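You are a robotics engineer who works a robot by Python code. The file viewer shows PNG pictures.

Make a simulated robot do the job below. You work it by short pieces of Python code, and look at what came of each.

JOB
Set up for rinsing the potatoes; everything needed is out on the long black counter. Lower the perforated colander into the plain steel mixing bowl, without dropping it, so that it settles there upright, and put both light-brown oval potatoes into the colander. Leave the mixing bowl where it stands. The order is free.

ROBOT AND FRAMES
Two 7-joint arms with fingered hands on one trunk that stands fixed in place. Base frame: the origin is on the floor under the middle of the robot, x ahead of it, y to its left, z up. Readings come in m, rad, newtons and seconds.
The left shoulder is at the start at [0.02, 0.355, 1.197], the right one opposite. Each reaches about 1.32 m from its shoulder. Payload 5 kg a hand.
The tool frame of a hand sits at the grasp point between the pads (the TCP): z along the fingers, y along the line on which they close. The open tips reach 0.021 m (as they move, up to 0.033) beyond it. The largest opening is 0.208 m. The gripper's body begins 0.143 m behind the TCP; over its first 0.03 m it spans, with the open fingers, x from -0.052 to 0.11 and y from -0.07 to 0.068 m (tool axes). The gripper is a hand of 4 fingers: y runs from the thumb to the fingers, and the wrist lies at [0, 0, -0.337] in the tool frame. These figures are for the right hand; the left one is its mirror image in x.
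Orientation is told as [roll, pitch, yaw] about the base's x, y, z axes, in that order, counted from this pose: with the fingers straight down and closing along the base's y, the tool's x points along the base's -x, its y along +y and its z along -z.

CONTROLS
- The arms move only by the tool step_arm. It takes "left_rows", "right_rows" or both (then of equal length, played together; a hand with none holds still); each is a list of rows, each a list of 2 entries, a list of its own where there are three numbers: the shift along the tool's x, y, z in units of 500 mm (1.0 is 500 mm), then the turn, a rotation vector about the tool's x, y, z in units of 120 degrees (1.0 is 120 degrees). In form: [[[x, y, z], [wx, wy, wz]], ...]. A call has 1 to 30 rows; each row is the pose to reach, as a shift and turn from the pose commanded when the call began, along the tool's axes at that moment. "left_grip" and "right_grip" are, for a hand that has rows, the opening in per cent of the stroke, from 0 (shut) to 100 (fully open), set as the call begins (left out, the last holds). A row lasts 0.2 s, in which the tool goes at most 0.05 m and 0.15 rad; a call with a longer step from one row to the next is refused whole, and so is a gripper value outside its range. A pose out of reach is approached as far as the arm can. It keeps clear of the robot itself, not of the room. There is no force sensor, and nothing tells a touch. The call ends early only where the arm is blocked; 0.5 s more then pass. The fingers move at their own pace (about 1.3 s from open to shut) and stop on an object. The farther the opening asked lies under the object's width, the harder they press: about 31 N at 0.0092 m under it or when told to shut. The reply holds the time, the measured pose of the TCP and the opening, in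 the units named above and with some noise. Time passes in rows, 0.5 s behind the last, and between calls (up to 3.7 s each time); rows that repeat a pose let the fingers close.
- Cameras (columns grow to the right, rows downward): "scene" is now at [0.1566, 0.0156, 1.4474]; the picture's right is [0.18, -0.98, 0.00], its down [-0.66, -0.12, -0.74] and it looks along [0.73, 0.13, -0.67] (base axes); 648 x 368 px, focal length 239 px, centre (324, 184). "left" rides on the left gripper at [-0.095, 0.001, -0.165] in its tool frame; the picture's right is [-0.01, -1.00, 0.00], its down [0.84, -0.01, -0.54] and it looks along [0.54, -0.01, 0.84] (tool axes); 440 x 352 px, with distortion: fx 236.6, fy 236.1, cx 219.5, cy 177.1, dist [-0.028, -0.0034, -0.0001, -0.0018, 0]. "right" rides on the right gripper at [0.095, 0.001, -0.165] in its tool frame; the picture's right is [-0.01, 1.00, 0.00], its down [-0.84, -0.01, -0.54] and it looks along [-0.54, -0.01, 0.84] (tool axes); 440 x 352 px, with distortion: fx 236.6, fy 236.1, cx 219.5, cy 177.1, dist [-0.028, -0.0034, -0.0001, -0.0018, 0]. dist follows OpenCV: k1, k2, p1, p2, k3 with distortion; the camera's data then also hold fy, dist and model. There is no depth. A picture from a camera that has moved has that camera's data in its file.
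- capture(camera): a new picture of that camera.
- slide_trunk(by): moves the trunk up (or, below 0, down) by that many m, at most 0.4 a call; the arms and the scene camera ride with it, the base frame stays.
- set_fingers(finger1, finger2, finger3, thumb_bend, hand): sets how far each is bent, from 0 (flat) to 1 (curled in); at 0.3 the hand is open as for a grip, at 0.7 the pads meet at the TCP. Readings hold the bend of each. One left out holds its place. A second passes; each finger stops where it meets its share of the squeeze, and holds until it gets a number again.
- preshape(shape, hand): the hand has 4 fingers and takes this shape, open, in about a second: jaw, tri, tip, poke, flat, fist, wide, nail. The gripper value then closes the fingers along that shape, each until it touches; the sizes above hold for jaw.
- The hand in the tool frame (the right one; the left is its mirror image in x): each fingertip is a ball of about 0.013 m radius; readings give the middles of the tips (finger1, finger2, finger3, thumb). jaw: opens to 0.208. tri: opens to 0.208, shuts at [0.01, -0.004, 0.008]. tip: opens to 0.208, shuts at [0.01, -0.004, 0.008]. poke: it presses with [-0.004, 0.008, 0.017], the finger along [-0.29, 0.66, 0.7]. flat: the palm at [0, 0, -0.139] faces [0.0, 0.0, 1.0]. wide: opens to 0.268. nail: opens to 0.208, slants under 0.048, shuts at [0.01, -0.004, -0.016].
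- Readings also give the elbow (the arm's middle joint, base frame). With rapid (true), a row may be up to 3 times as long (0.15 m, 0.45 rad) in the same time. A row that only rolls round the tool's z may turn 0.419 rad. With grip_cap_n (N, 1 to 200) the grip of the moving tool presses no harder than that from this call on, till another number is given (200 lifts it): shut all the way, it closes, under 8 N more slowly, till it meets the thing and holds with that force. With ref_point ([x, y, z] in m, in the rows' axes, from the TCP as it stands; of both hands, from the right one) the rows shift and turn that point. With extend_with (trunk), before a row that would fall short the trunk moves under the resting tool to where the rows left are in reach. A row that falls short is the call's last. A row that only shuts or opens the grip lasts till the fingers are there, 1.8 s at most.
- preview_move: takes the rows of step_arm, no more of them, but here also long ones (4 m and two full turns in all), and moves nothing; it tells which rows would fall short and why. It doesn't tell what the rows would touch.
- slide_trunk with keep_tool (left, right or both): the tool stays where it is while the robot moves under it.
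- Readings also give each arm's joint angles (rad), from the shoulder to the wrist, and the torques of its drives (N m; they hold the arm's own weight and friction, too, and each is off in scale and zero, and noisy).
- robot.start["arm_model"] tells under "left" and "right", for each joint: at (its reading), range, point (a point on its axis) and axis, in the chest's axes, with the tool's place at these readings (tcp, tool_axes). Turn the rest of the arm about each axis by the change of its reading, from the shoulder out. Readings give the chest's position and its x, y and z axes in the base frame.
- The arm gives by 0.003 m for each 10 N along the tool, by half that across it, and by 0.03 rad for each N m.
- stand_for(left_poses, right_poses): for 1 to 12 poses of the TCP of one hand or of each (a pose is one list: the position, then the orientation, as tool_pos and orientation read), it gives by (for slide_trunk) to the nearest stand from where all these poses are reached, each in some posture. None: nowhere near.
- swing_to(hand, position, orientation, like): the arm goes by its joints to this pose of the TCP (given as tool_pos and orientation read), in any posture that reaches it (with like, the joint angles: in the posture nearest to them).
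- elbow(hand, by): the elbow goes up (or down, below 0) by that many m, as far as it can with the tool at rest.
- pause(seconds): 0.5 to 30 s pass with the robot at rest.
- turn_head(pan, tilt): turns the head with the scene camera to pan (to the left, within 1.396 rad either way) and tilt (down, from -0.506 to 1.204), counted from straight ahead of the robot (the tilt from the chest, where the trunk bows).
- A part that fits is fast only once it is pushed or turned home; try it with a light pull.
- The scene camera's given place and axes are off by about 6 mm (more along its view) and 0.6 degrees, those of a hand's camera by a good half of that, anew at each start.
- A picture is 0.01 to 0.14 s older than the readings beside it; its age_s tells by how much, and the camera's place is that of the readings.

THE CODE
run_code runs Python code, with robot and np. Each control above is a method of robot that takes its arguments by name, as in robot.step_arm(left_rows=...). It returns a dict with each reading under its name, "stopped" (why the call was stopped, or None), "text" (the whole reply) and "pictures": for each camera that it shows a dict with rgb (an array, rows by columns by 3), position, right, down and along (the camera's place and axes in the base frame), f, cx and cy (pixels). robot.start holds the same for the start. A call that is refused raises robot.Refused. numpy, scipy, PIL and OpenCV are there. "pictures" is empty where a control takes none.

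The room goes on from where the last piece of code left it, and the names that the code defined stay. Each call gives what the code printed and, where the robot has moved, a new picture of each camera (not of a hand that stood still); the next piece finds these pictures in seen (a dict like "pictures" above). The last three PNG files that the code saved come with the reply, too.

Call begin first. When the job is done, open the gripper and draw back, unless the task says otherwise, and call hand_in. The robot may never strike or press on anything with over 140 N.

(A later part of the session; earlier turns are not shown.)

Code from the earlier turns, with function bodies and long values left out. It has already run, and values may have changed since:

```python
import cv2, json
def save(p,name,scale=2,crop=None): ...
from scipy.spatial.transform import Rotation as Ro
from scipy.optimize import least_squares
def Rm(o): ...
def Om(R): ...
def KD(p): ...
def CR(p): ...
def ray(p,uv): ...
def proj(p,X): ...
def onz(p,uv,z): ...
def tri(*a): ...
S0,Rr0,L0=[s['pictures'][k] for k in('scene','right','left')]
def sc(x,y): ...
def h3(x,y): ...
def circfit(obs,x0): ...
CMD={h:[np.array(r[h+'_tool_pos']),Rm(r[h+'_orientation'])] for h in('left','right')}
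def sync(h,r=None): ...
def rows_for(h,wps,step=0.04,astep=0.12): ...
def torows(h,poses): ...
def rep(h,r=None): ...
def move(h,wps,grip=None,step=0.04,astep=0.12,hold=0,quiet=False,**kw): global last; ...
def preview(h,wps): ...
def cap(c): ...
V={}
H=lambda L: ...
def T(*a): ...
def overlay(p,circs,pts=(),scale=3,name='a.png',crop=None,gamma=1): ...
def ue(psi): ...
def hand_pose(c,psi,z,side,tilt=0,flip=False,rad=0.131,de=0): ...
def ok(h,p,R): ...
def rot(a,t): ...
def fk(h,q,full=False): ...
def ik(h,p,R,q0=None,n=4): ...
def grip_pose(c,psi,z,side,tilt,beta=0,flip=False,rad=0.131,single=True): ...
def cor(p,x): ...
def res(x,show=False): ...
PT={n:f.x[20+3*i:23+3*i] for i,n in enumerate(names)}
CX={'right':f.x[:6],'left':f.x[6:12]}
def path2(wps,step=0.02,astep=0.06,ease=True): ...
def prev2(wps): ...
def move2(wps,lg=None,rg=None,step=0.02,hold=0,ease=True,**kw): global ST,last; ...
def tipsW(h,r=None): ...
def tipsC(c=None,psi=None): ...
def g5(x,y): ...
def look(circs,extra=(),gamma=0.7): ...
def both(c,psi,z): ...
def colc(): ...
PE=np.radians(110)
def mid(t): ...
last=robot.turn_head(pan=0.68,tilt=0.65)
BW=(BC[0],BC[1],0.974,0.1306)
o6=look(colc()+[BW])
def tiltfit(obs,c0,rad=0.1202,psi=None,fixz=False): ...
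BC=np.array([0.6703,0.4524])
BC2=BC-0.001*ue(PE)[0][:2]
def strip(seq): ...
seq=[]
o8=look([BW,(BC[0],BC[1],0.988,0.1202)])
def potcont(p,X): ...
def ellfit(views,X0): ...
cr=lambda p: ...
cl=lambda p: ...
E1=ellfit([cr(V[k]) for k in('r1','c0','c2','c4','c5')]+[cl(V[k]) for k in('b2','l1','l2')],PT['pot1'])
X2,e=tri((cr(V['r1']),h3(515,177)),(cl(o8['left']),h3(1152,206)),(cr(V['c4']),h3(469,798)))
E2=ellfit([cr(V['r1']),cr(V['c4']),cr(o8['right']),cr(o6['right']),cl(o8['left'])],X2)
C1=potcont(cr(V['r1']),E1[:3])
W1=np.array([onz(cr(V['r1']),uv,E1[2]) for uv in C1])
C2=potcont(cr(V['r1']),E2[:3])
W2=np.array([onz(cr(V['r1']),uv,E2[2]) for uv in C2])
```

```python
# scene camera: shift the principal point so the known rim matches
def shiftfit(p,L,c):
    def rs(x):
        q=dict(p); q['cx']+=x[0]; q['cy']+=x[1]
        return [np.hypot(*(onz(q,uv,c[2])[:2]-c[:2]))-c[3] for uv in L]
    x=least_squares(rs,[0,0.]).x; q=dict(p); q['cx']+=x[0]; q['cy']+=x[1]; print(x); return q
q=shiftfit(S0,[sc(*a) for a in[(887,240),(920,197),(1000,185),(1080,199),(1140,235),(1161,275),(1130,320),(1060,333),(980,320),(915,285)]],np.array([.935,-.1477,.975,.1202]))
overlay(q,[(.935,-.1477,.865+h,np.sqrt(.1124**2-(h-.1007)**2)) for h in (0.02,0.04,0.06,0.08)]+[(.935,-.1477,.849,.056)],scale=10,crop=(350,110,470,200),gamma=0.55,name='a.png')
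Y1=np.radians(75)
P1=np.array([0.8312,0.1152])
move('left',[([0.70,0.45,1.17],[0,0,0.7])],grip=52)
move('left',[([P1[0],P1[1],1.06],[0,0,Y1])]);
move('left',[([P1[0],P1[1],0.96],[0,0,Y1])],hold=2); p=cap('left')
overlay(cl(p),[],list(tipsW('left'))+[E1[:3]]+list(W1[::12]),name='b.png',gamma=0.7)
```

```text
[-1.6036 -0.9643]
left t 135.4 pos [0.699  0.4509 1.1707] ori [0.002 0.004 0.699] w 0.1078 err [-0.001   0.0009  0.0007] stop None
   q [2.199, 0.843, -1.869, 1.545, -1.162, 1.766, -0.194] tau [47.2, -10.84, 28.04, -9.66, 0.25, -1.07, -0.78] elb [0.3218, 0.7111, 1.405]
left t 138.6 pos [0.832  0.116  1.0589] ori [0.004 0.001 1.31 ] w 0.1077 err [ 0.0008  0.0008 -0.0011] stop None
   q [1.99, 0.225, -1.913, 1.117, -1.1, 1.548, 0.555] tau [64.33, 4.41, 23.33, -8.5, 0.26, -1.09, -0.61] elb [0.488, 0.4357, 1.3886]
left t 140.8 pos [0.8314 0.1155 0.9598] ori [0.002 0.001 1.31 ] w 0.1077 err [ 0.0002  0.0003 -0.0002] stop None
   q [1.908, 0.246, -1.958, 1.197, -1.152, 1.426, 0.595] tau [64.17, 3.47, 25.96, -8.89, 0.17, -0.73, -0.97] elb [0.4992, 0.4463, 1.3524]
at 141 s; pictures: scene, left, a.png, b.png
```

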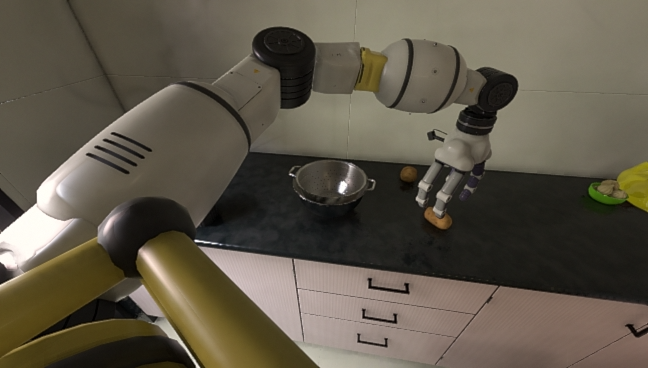

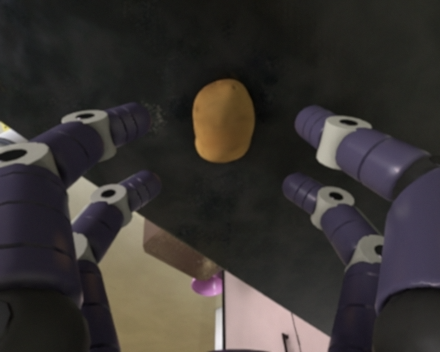

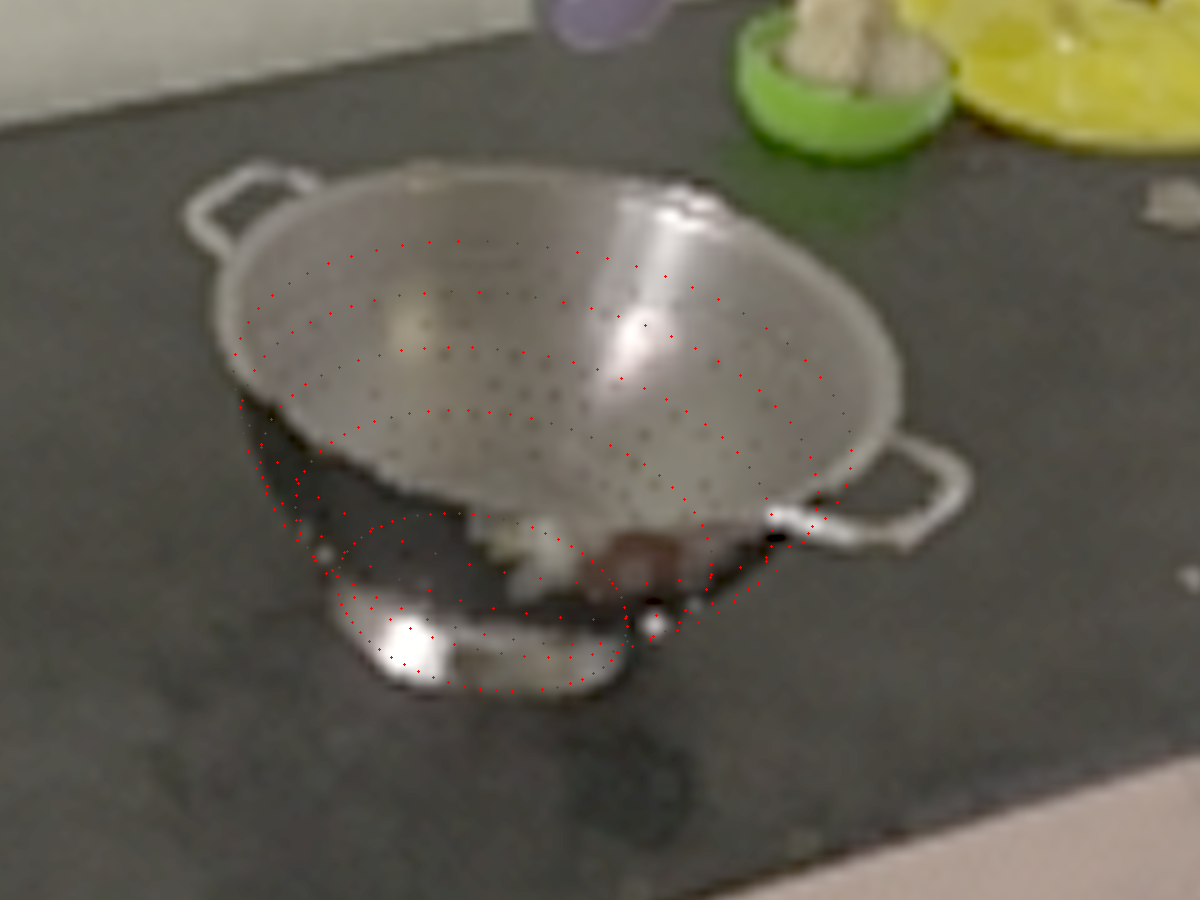

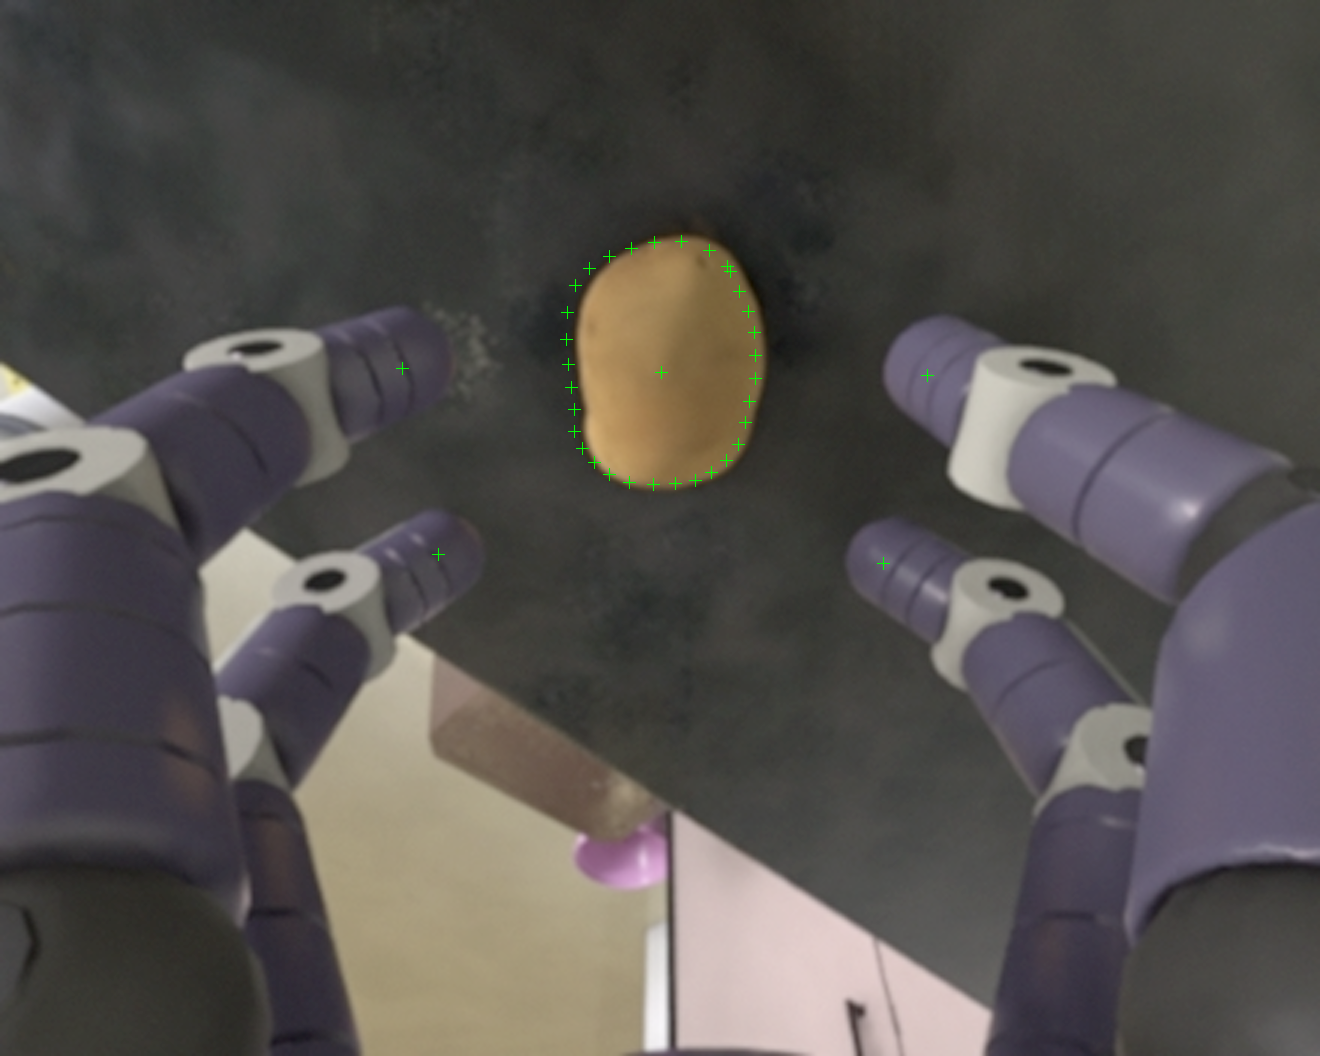

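```python
R1=Rm([0,0,Y1]); g1=np.r_[P1,0.878]-0.003*R1[:,1]
move('left',[(g1+[0,0,0.04],R1),(g1,R1)],step=0.015,hold=1)
pa=cap('left')
move('left',[(g1,R1)],grip=0,hold=7,grip_cap_n=18); print(last['left_fingertips'],last['left_bend'])
move('left',[(g1+[0,0,0.025],R1)],step=0.008,hold=3); print(last['left_fingertips'],last['left_bend'])
save(np.hstack([pa['rgb'],cap('left')['rgb']]),'a.png',1.6)
save(cap('scene'),'b.png',6,(380,140,520,250))
```

```text
left t 142.4 pos [0.8331 0.1146 0.8789] ori [0.004 0.001 1.31 ] w 0.1077 err [-0.001   0.0002  0.0009] stop None
   q [1.831, 0.239, -1.998, 1.206, -1.194, 1.337, 0.609] tau [61.98, 0.53, 25.15, -5.74, 0.02, -1.24, -1.01] elb [0.5117, 0.4453, 1.3133]
left t 147.5 pos [0.8331 0.1141 0.8787] ori [0.002 0.001 1.31 ] w 0.0 err [-0.001  -0.0003  0.0007] stop None
   q [1.831, 0.239, -1.998, 1.206, -1.194, 1.337, 0.609] tau [64.8, 4.1, 26.4, -9.78, 0.03, -1.0, -0.87] elb [0.5117, 0.4453, 1.3133]
[[-0.029, 0.0118, 0.0088], [0.029, 0.0115, 0.0094], [0.0295, -0.0118, 0.0091], [-0.0288, -0.0122, 0.0086]] [0.7, 0.7, 0.7, 0.7]
left t 149.2 pos [0.8324 0.1152 0.9039] ori [0.002 0.001 1.31 ] w 0.0 err [-0.0017  0.0008  0.0009] stop None
   q [1.854, 0.241, -1.983, 1.204, -1.182, 1.367, 0.604] tau [64.06, 0.51, 24.81, -8.15, 0.03, -0.71, -0.7] elb [0.5048, 0.4429, 1.3247]
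[[-0.0285, 0.0101, 0.0084], [0.0292, 0.0099, 0.0085], [0.0292, -0.01, 0.0083], [-0.0291, -0.0096, 0.0068]] [0.71, 0.71, 0.71, 0.7]
at 149 s; pictures: scene, left, a.png, b.png
```

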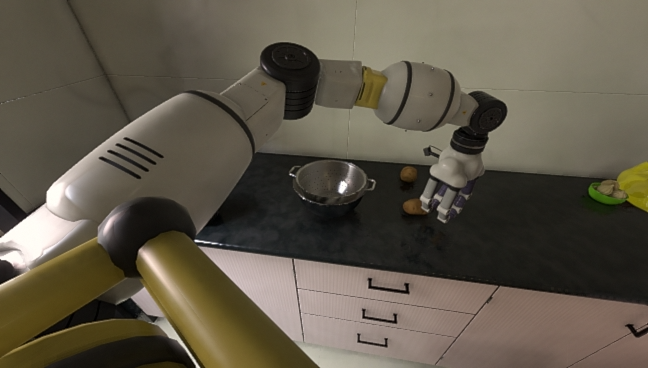

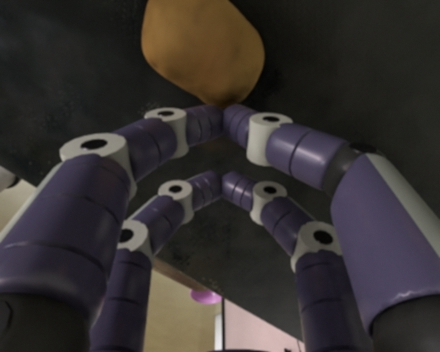

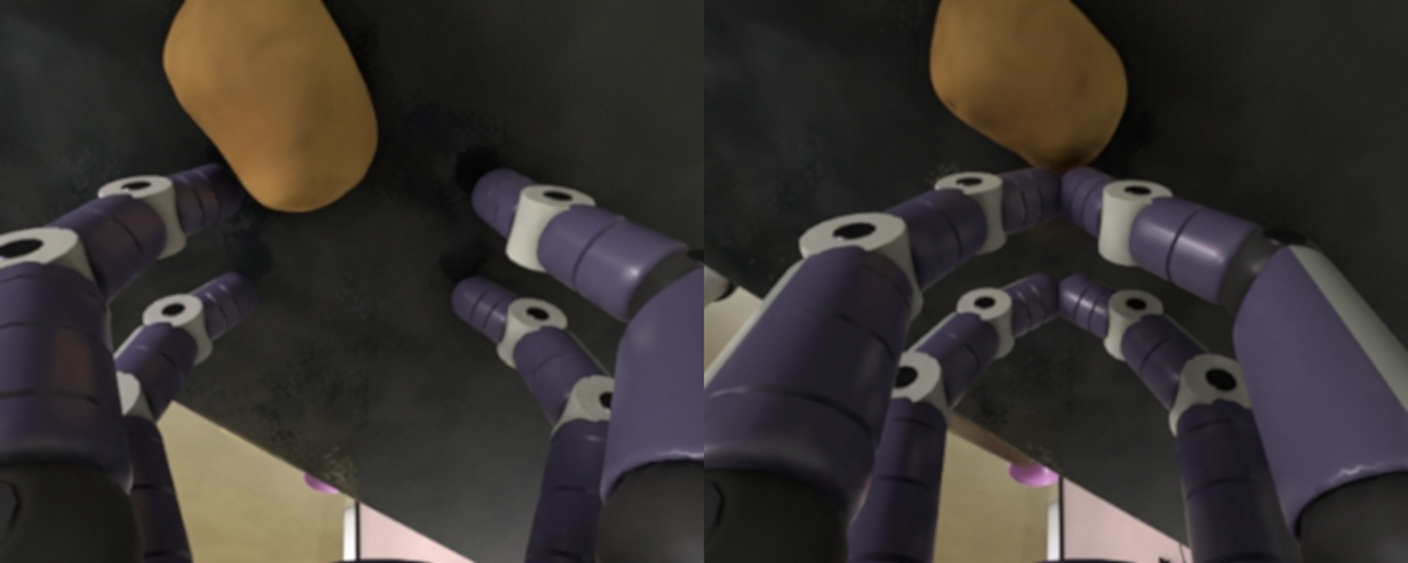

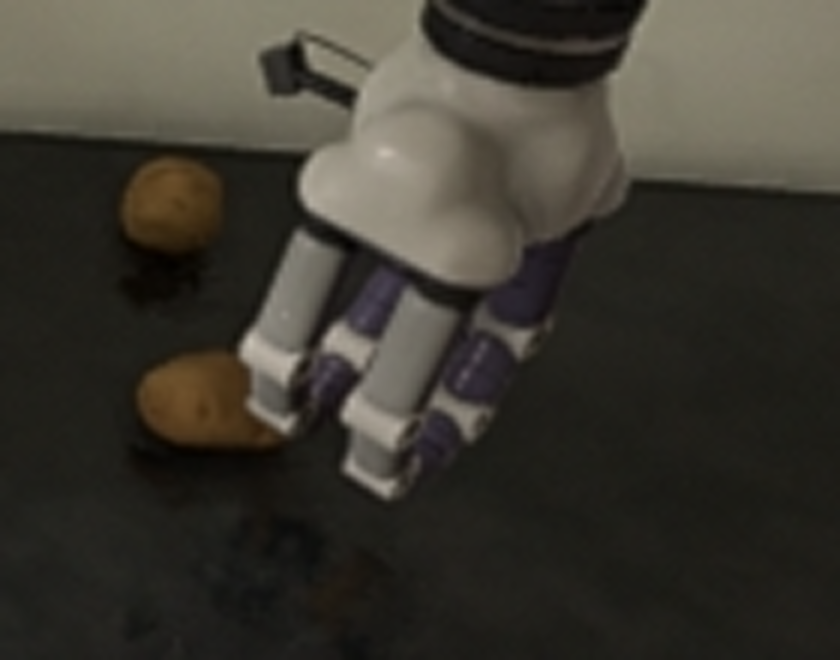

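```python
move('left',[(g1+[0,0,0.13],R1)],step=0.025,hold=1)
move('left',[(g1+[0,0,0.13],R1)],grip=60,hold=5,grip_cap_n=200)
pb=cap('left'); last=robot.pause(seconds=2); pc=cap('left'); ps=cap('scene')
save(np.hstack([pb['rgb'],pc['rgb']]),'a.png',1.6)
print(onz(cl(pa),(170,58),0.874), onz(ps,(413,207),0.874), onz(ps,(438,217),0.874))
```

```text
left t 150.8 pos [0.835  0.1149 1.0081] ori [0.002 0.001 1.31 ] w 0.0 err [0.0009 0.0005 0.0001] stop None
   q [1.948, 0.236, -1.941, 1.159, -1.122, 1.48, 0.574] tau [63.44, 2.79, 25.91, -8.2, 0.39, -0.89, -0.94] elb [0.4915, 0.441, 1.3735]
left t 153.0 pos [0.8349 0.1148 1.0083] ori [0.002 0.001 1.31 ] w 0.1246 err [0.0008 0.0004 0.0003] stop None
   q [1.948, 0.236, -1.941, 1.159, -1.122, 1.48, 0.574] tau [65.13, 3.77, 25.53, -7.59, 0.09, -1.06, -0.91] elb [0.4915, 0.441, 1.3735]
[0.8195 0.193  0.874 ] [0.8352 0.2078 0.874 ] [0.8406 0.1212 0.874 ]
at 155 s; pictures: scene, left, a.png
```

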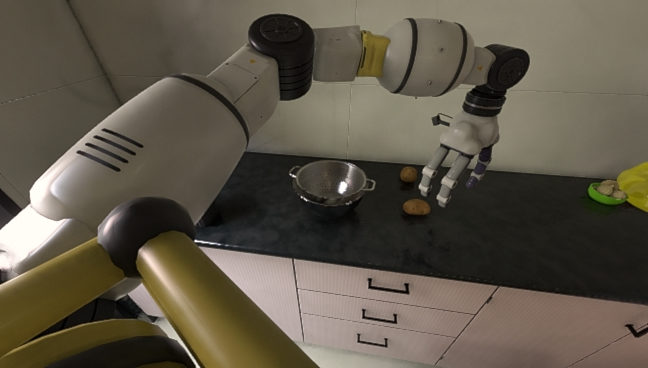

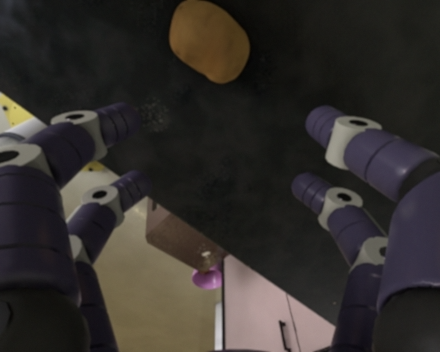

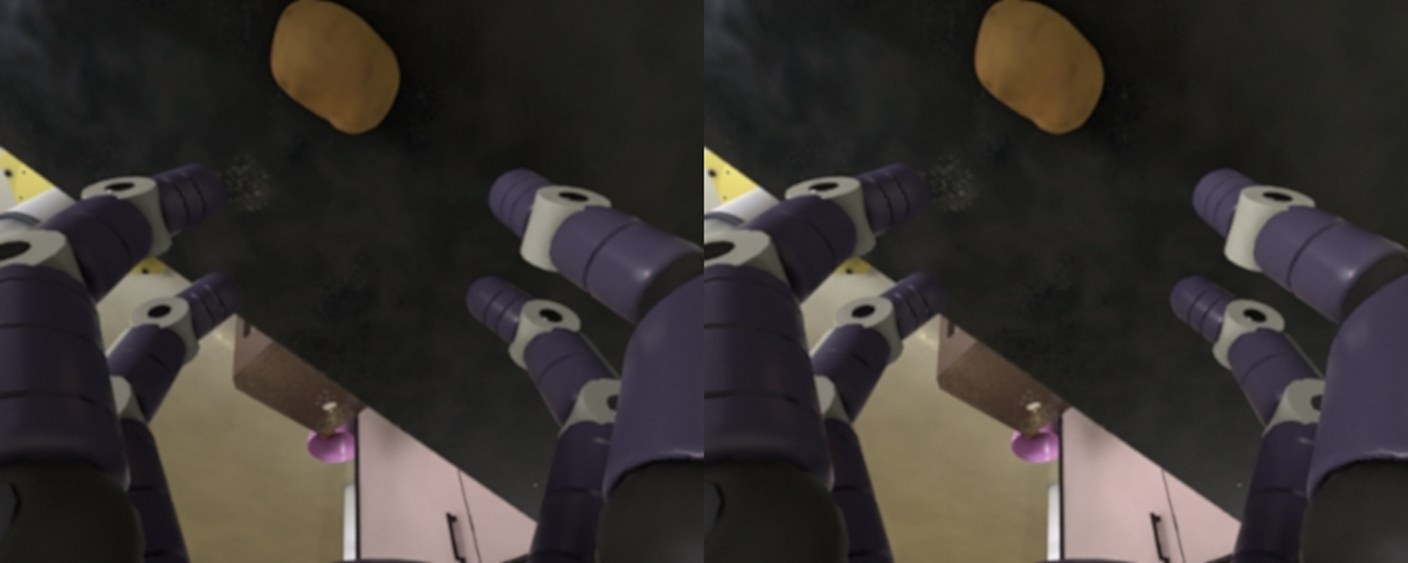

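```python
def potpose(p,uv,z=0.874):
    C=potcont(p,onz(p,uv,z)); W=np.array([onz(p,a,z) for a in C])
    M=cv2.moments((W[:,:2]*1000).astype(np.float32)); c=np.array([M['m10'],M['m01']])/M['m00']/1000
    print('centroid',c,'axis',np.degrees(0.5*np.arctan2(2*M['mu11'],M['mu20']-M['mu02'])),cv2.minAreaRect((W[:,:2]*1000).astype(np.float32))); return c,W
c,W=potpose(cl(pc),(210,40))
Y1=np.radians(115); R1=Rm([0,0,Y1])
move('left',[(np.r_[c,1.01],R1),(np.r_[c,0.96],R1)],step=0.025,hold=2,grip=54)
pd=cap('left'); c,W=potpose(cl(pd),proj(cl(pd),np.r_[c,0.874])[0])
overlay(cl(pd),[],list(tipsW('left'))+[np.r_[c,0.874]],name='a.png',gamma=0.7)
```

```text
centroid [0.8396 0.1911] axis -48.977404679672986 ((840.0906372070312, 192.04995727539062), (67.46349334716797, 92.8720703125), 42.66804885864258)
left t 157.6 pos [0.8403 0.1915 0.9598] ori [0.001 0.005 2.006] w 0.1116 err [ 0.0007  0.0004 -0.0002] stop None
   q [1.962, 0.337, -2.056, 1.237, -1.098, 1.381, 1.201] tau [62.12, -0.23, 23.44, -9.28, 0.47, -0.84, -1.02] elb [0.4821, 0.4936, 1.3681]
centroid [0.84 0.19] axis -52.57716992568181 ((840.2079467773438, 190.95669555664062), (68.66036987304688, 95.86815643310547), 42.71433639526367)
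at 158 s; pictures: scene, left, a.png
```

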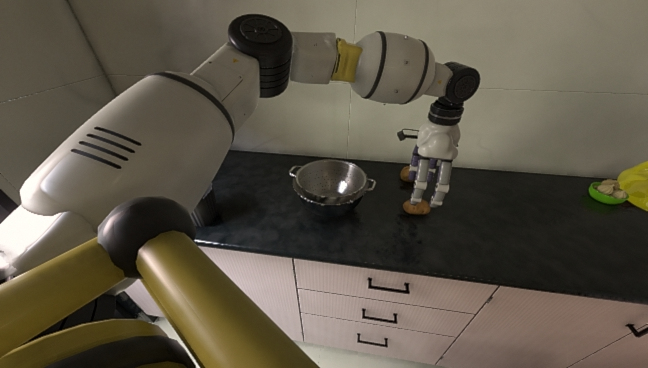

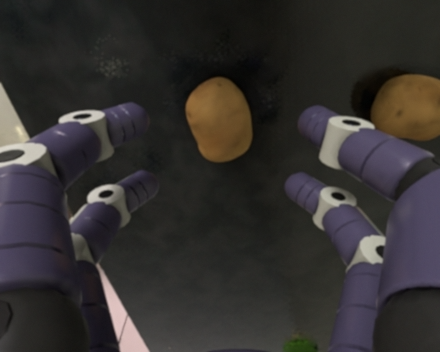

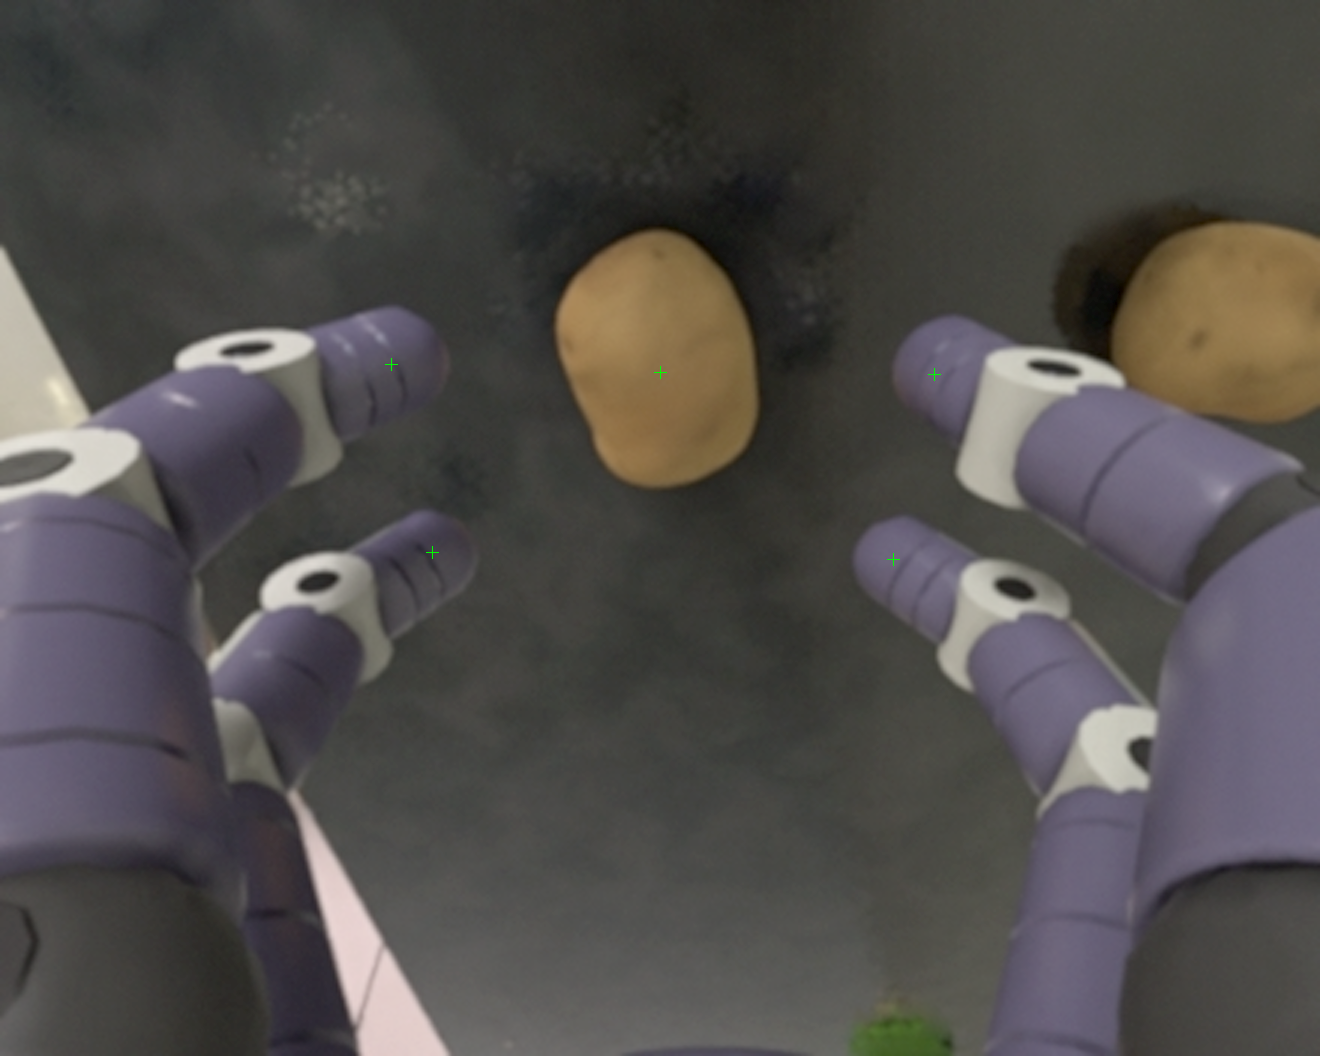

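```python
Y1=np.radians(131); R1=Rm([0,0,Y1]); c=np.array([0.840,0.1905]); g1=np.r_[c,0.878]
move('left',[(np.r_[c,0.955],R1),(np.r_[c,0.925],R1)],step=0.015,hold=1); p1=cap('left')
c1,_=potpose(cl(p1),proj(cl(p1),np.r_[c,0.874])[0])
if np.linalg.norm(c1-c)<0.008:
    move('left',[(g1,R1)],step=0.012,hold=1)
p2=cap('left')
save(np.hstack([p1['rgb'],p2['rgb']]),'a.png',1.6)
```

```text
left t 159.2 pos [0.8396 0.1915 0.9252] ori [0.001 0.002 2.287] w 0.1116 err [-0.0004  0.001   0.0002] stop None
   q [1.941, 0.326, -2.096, 1.246, -1.096, 1.33, 1.484] tau [63.92, 0.56, 22.48, -9.57, 0.19, -1.01, -1.02] elb [0.488, 0.4886, 1.3586]
centroid [0.8399 0.1911] axis -52.16736467896609 ((840.1172485351562, 192.15260314941406), (68.18743133544922, 97.7810287475586), 42.37836456298828)
left t 160.4 pos [0.8404 0.1884 0.8785] ori [0.001 0.002 2.287] w 0.1116 err [ 0.0004 -0.0021  0.0005] stop None
   q [1.901, 0.319, -2.124, 1.255, -1.114, 1.271, 1.492] tau [64.15, -1.73, 25.73, -9.5, -0.01, -1.04, -0.69] elb [0.4938, 0.4859, 1.3364]
at 160 s; pictures: scene, left, a.png
```

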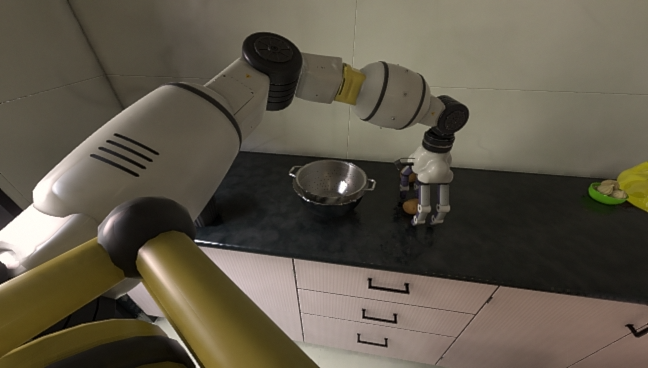

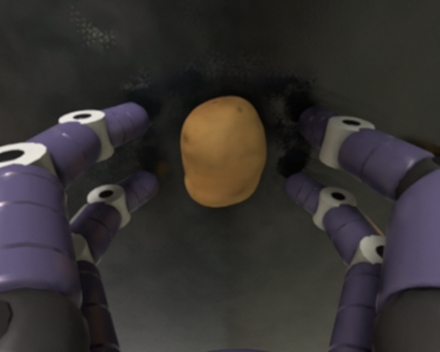

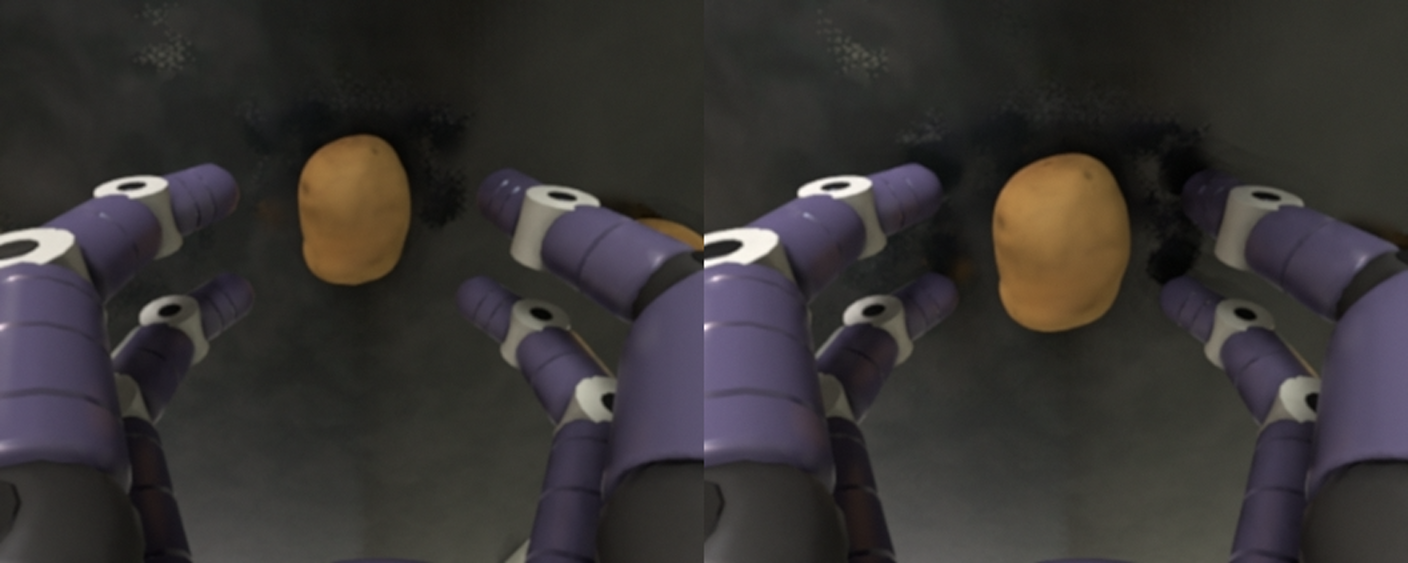

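```python
move('left',[(g1,R1)],grip=0,hold=5,grip_cap_n=18); print(last['left_fingertips'],last['left_bend']); p1=cap('left')
move('left',[(g1+[0,0,0.025],R1)],step=0.008,hold=6); print(last['left_fingertips'],last['left_bend']); p2=cap('left')
save(np.hstack([p1['rgb'],p2['rgb']]),'a.png',1.6)
save(cap('scene'),'b.png',6,(360,130,500,240))
```

```text
left t 164.2 pos [0.8399 0.1895 0.8781] ori [0.001 0.004 2.287] w 0.0509 err [-0.0001 -0.001   0.0001] stop None
   q [1.901, 0.319, -2.124, 1.257, -1.115, 1.269, 1.492] tau [64.66, 0.91, 24.47, -9.33, 0.17, -1.02, -0.9] elb [0.4938, 0.4859, 1.3364]
[[-0.029, 0.0368, 0.0075], [0.0298, 0.038, 0.0079], [0.0293, -0.038, 0.0076], [-0.0298, -0.037, 0.0082]] [0.61, 0.61, 0.61, 0.6]
left t 166.3 pos [0.8411 0.1906 0.9029] ori [0.001 0.004 2.287] w 0.0509 err [ 0.0011  0.0001 -0.0001] stop None
   q [1.923, 0.325, -2.112, 1.253, -1.103, 1.299, 1.487] tau [64.69, 0.79, 25.57, -12.17, 0.21, -1.11, -0.44] elb [0.4912, 0.4852, 1.35]
[[-0.029, 0.0368, 0.0075], [0.0298, 0.038, 0.0079], [0.0293, -0.038, 0.0076], [-0.0298, -0.037, 0.0082]] [0.61, 0.61, 0.61, 0.6]
at 166 s; pictures: scene, left, a.png, b.png
```

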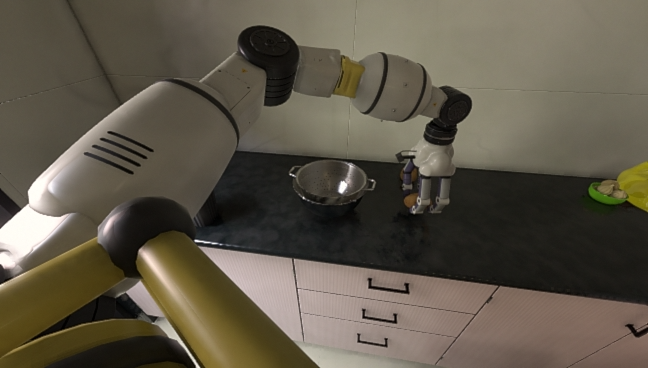

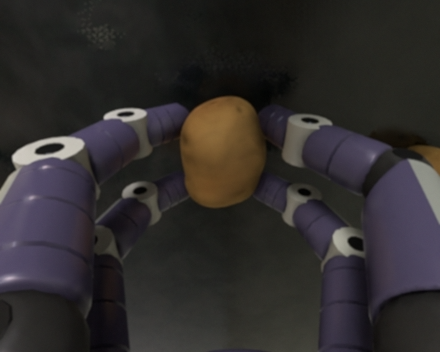

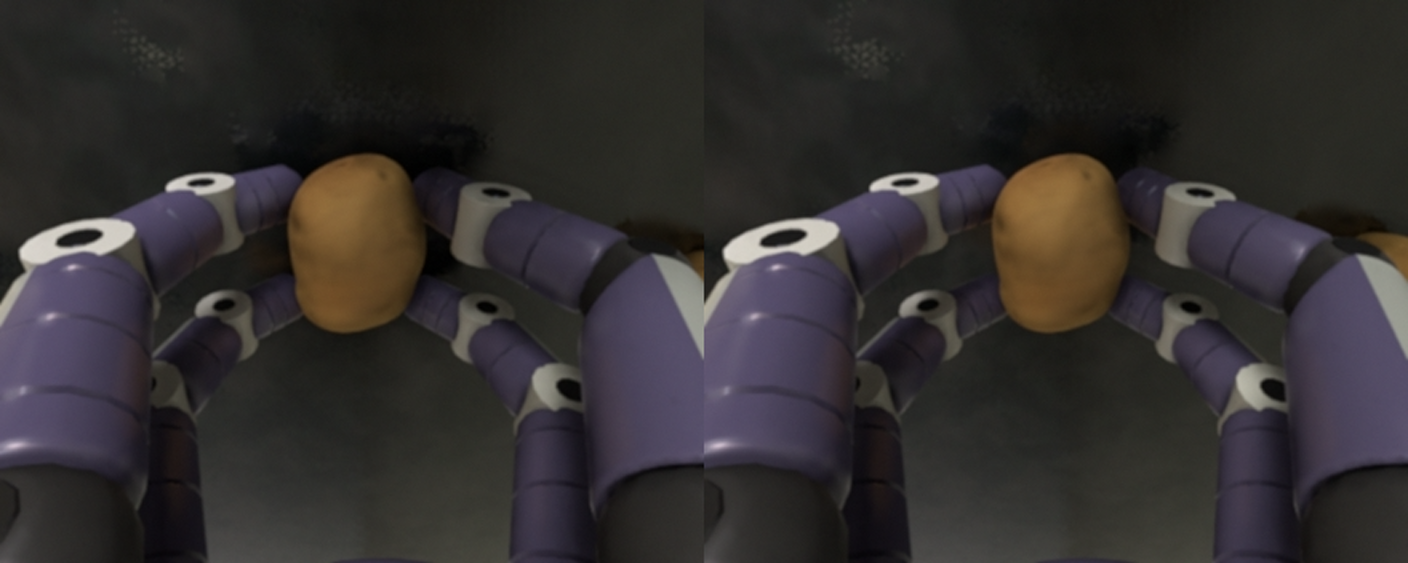

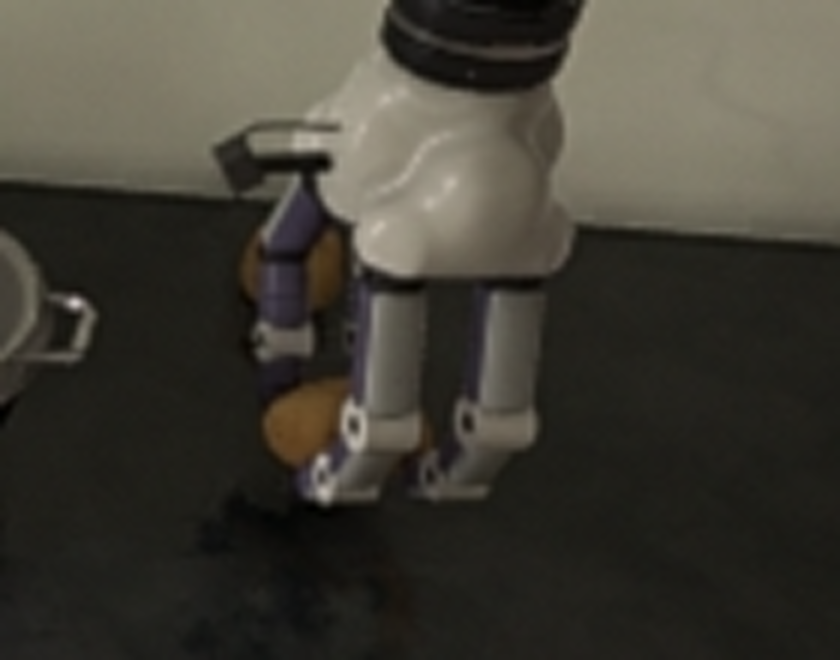

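```python
CB=np.array([0.669,0.452]); YP=np.radians(20); RP=Rm([0,0,YP])
move('left',[(g1+[0,0,0.19],R1)],step=0.025)
move('left',[(np.r_[CB,1.07],RP)],step=0.025,astep=0.1,hold=2)
p1=cap('left')
overlay(cl(p1),[(CB[0],CB[1],0.988,0.1202),(CB[0],CB[1],0.974,0.1306),(CB[0],CB[1],0.878,0.05)],[np.r_[CB,0.878]],name='a.png',gamma=0.7)
```

```text
left t 168.3 pos [0.8419 0.1901 1.0676] ori [0.003 0.004 2.287] w 0.0509 err [ 0.0019 -0.0004 -0.0004] stop None
   q [2.065, 0.302, -2.044, 1.148, -1.014, 1.503, 1.429] tau [64.59, 0.76, 24.77, -11.57, 0.27, -0.83, -0.76] elb [0.4633, 0.4775, 1.4161]
left t 173.7 pos [0.6702 0.4524 1.0712] ori [0.001 0.005 0.352] w 0.0509 err [0.0012 0.0004 0.0012] stop None
   q [2.128, 0.941, -1.902, 1.735, -1.232, 1.648, -0.464] tau [46.46, -12.43, 28.56, -7.3, 0.29, -1.11, -0.89] elb [0.3079, 0.749, 1.3611]
at 174 s; pictures: scene, left, a.png
```

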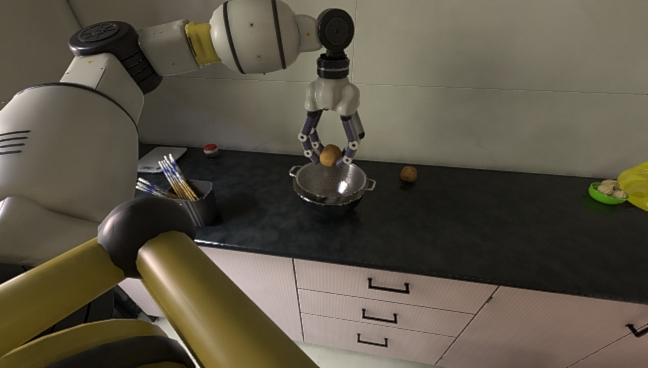

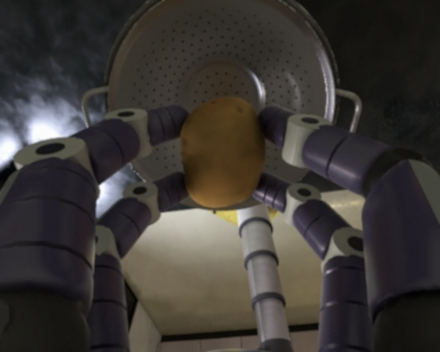

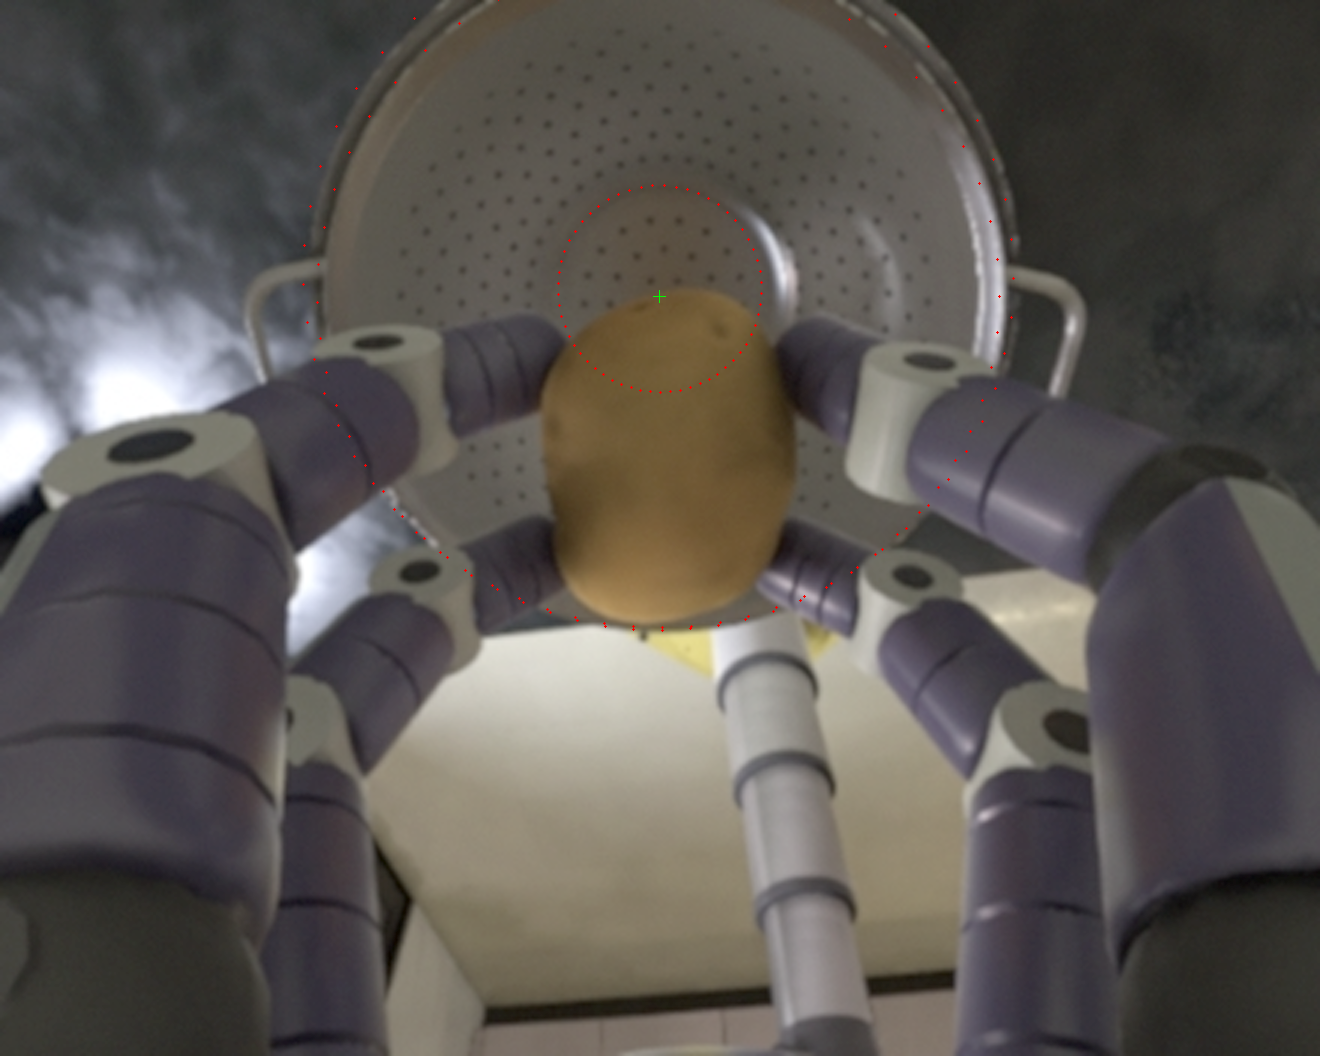

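```python
uP=ue(np.radians(110))[0][:2]; CT=CB-0.003*uP; q1=CT+0.004*uP
move('left',[(np.r_[q1,0.94],RP)],step=0.018,hold=1); p1=cap('left')
move('left',[(np.r_[q1,0.92],RP)],step=0.006,hold=1)
move('left',[(np.r_[q1,0.911],RP)],step=0.003,hold=1); p2=cap('left'); print(last['left_fingertips'])
save(np.hstack([p1['rgb'],p2['rgb']]),'a.png',1.6)
save(cap('scene'),'b.png',6,(260,110,400,220))
```

```text
left t 175.7 pos [0.668  0.4529 0.9389] ori [0.    0.004 0.354] w 0.0509 err [-0.0007 -0.     -0.0011] stop None
   q [1.99, 0.977, -1.963, 1.819, -1.353, 1.478, -0.435] tau [49.16, -11.0, 30.84, -5.38, 0.3, -1.47, -0.96] elb [0.3083, 0.7603, 1.3136]
left t 177.3 pos [0.6682 0.453  0.9212] ori [-0.002  0.004  0.352] w 0.0509 err [-0.0005  0.0001  0.0012] stop None
   q [1.965, 0.983, -1.967, 1.826, -1.374, 1.456, -0.431] tau [47.2, -8.41, 30.36, -6.74, 0.48, -0.92, -1.1] elb [0.3136, 0.7613, 1.3073]
left t 179.6 pos [0.6689 0.4521 0.9121] ori [-0.002  0.004  0.352] w 0.0503 err [ 0.0002 -0.0008  0.0011] stop None
   q [1.976, 0.977, -1.993, 1.826, -1.372, 1.435, -0.433] tau [47.26, -6.71, 29.23, -4.24, 0.44, -1.0, -0.7] elb [0.3142, 0.7541, 1.3061]
[[-0.029, 0.0368, 0.0075], [0.0298, 0.038, 0.0079], [0.0286, -0.0365, 0.0086], [-0.0285, -0.0371, 0.008]]
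at 180 s; pictures: scene, left, a.png, b.png
```

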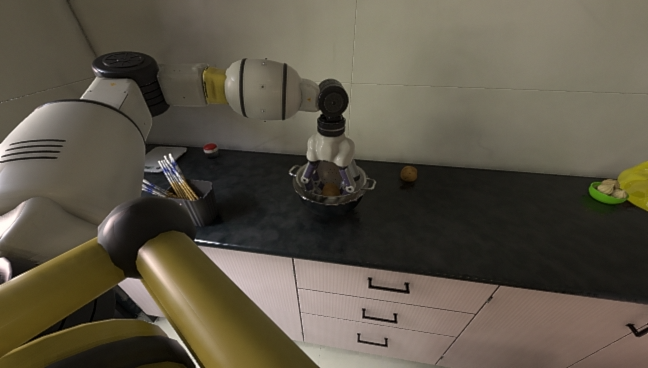

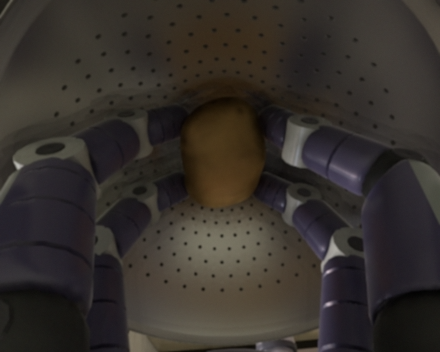

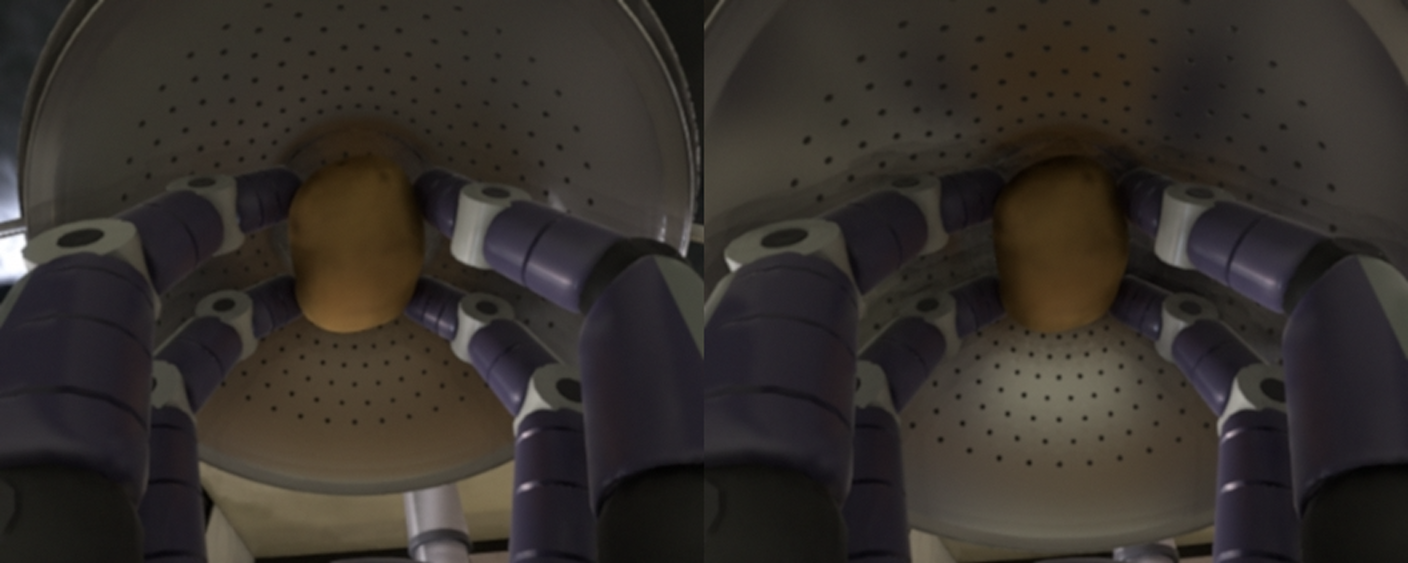

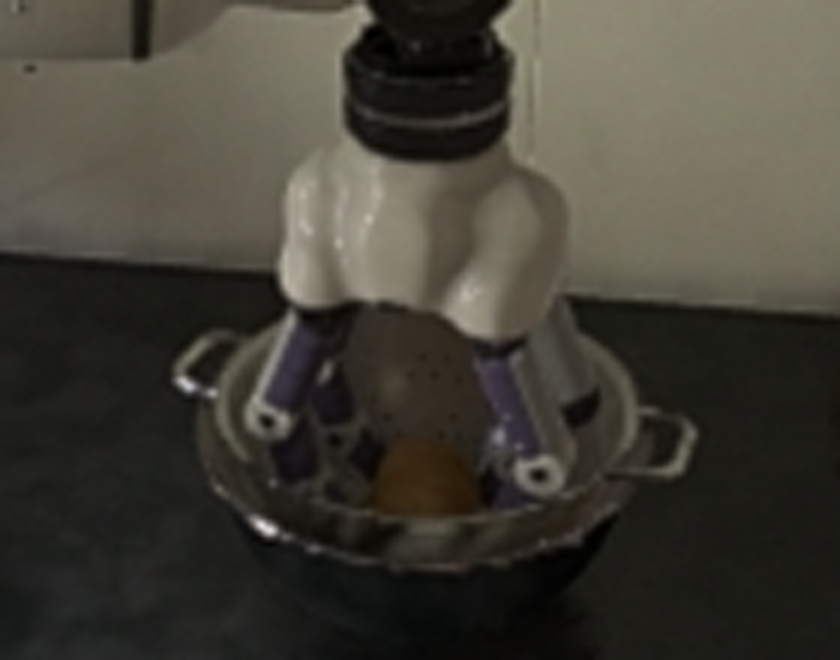

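```python
move('left',[(np.r_[q1,0.911],RP)],grip=31,hold=5); p1=cap('left'); print(last['left_fingertips'])
move('left',[(np.r_[q1,0.922],RP)],step=0.004)
move('left',[(np.r_[q1,0.955],RP)],step=0.007,grip=35); p2=cap('left')
move('left',[(np.r_[q1,1.10],RP)],step=0.025)
move('left',[(np.r_[q1+0.06*ue(np.radians(110))[1][:2],1.14],RP)],step=0.025,grip=60,hold=3); p3=cap('left')
save(np.hstack([p1['rgb'],p2['rgb']]),'a.png',1.6)
overlay(cl(p3),[(CT[0],CT[1],0.988,0.1202),(CT[0],CT[1],0.974,0.1306),(CT[0],CT[1],0.878,0.05)],[np.r_[CT,0.904]],name='b.png',gamma=0.7)
```

```text
left t 181.5 pos [0.6694 0.4518 0.911 ] ori [-0.002  0.002  0.352] w 0.0655 err [ 0.0007 -0.0011  0.    ] stop None
   q [1.974, 0.977, -1.995, 1.826, -1.374, 1.435, -0.431] tau [46.33, -10.42, 29.95, -5.39, 0.24, -0.98, -0.75] elb [0.3142, 0.7541, 1.3061]
[[-0.0296, 0.045, 0.0082], [0.0291, 0.0456, 0.0083], [0.0292, -0.0456, 0.008], [-0.0291, -0.0442, 0.0075]]
left t 182.8 pos [0.6672 0.4532 0.9223] ori [-0.002  0.002  0.352] w 0.0655 err [-0.0015  0.0003  0.0003] stop None
   q [1.984, 0.981, -1.984, 1.827, -1.365, 1.45, -0.433] tau [45.28, -11.99, 29.06, -5.14, 0.15, -1.26, -0.77] elb [0.3103, 0.7588, 1.3057]
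left t 184.2 pos [0.6687 0.4523 0.9556] ori [-0.002  0.002  0.352] w 0.073 err [ 0.     -0.0006  0.0006] stop None
   q [2.012, 0.979, -1.957, 1.815, -1.337, 1.499, -0.438] tau [45.46, -10.44, 31.48, -4.02, 0.29, -1.16, -0.73] elb [0.31, 0.7586, 1.3165]
left t 186.0 pos [0.6675 0.4525 1.1012] ori [-0.002  0.004  0.352] w 0.073 err [-0.0012 -0.0004  0.0012] stop None
   q [2.164, 0.932, -1.895, 1.714, -1.204, 1.681, -0.475] tau [44.96, -13.55, 28.61, -6.71, 0.09, -1.05, -0.59] elb [0.3025, 0.7444, 1.3747]
left t 187.4 pos [0.7242 0.4742 1.1398] ori [-0.002  0.004  0.352] w 0.1233 err [-0.0008  0.0007 -0.0002] stop None
   q [2.147, 0.855, -1.871, 1.503, -1.208, 1.738, -0.597] tau [50.39, -12.26, 27.22, -6.37, 0.37, -1.43, -0.91] elb [0.3285, 0.7155, 1.3847]
at 187 s; pictures: scene, left, a.png, b.png
```

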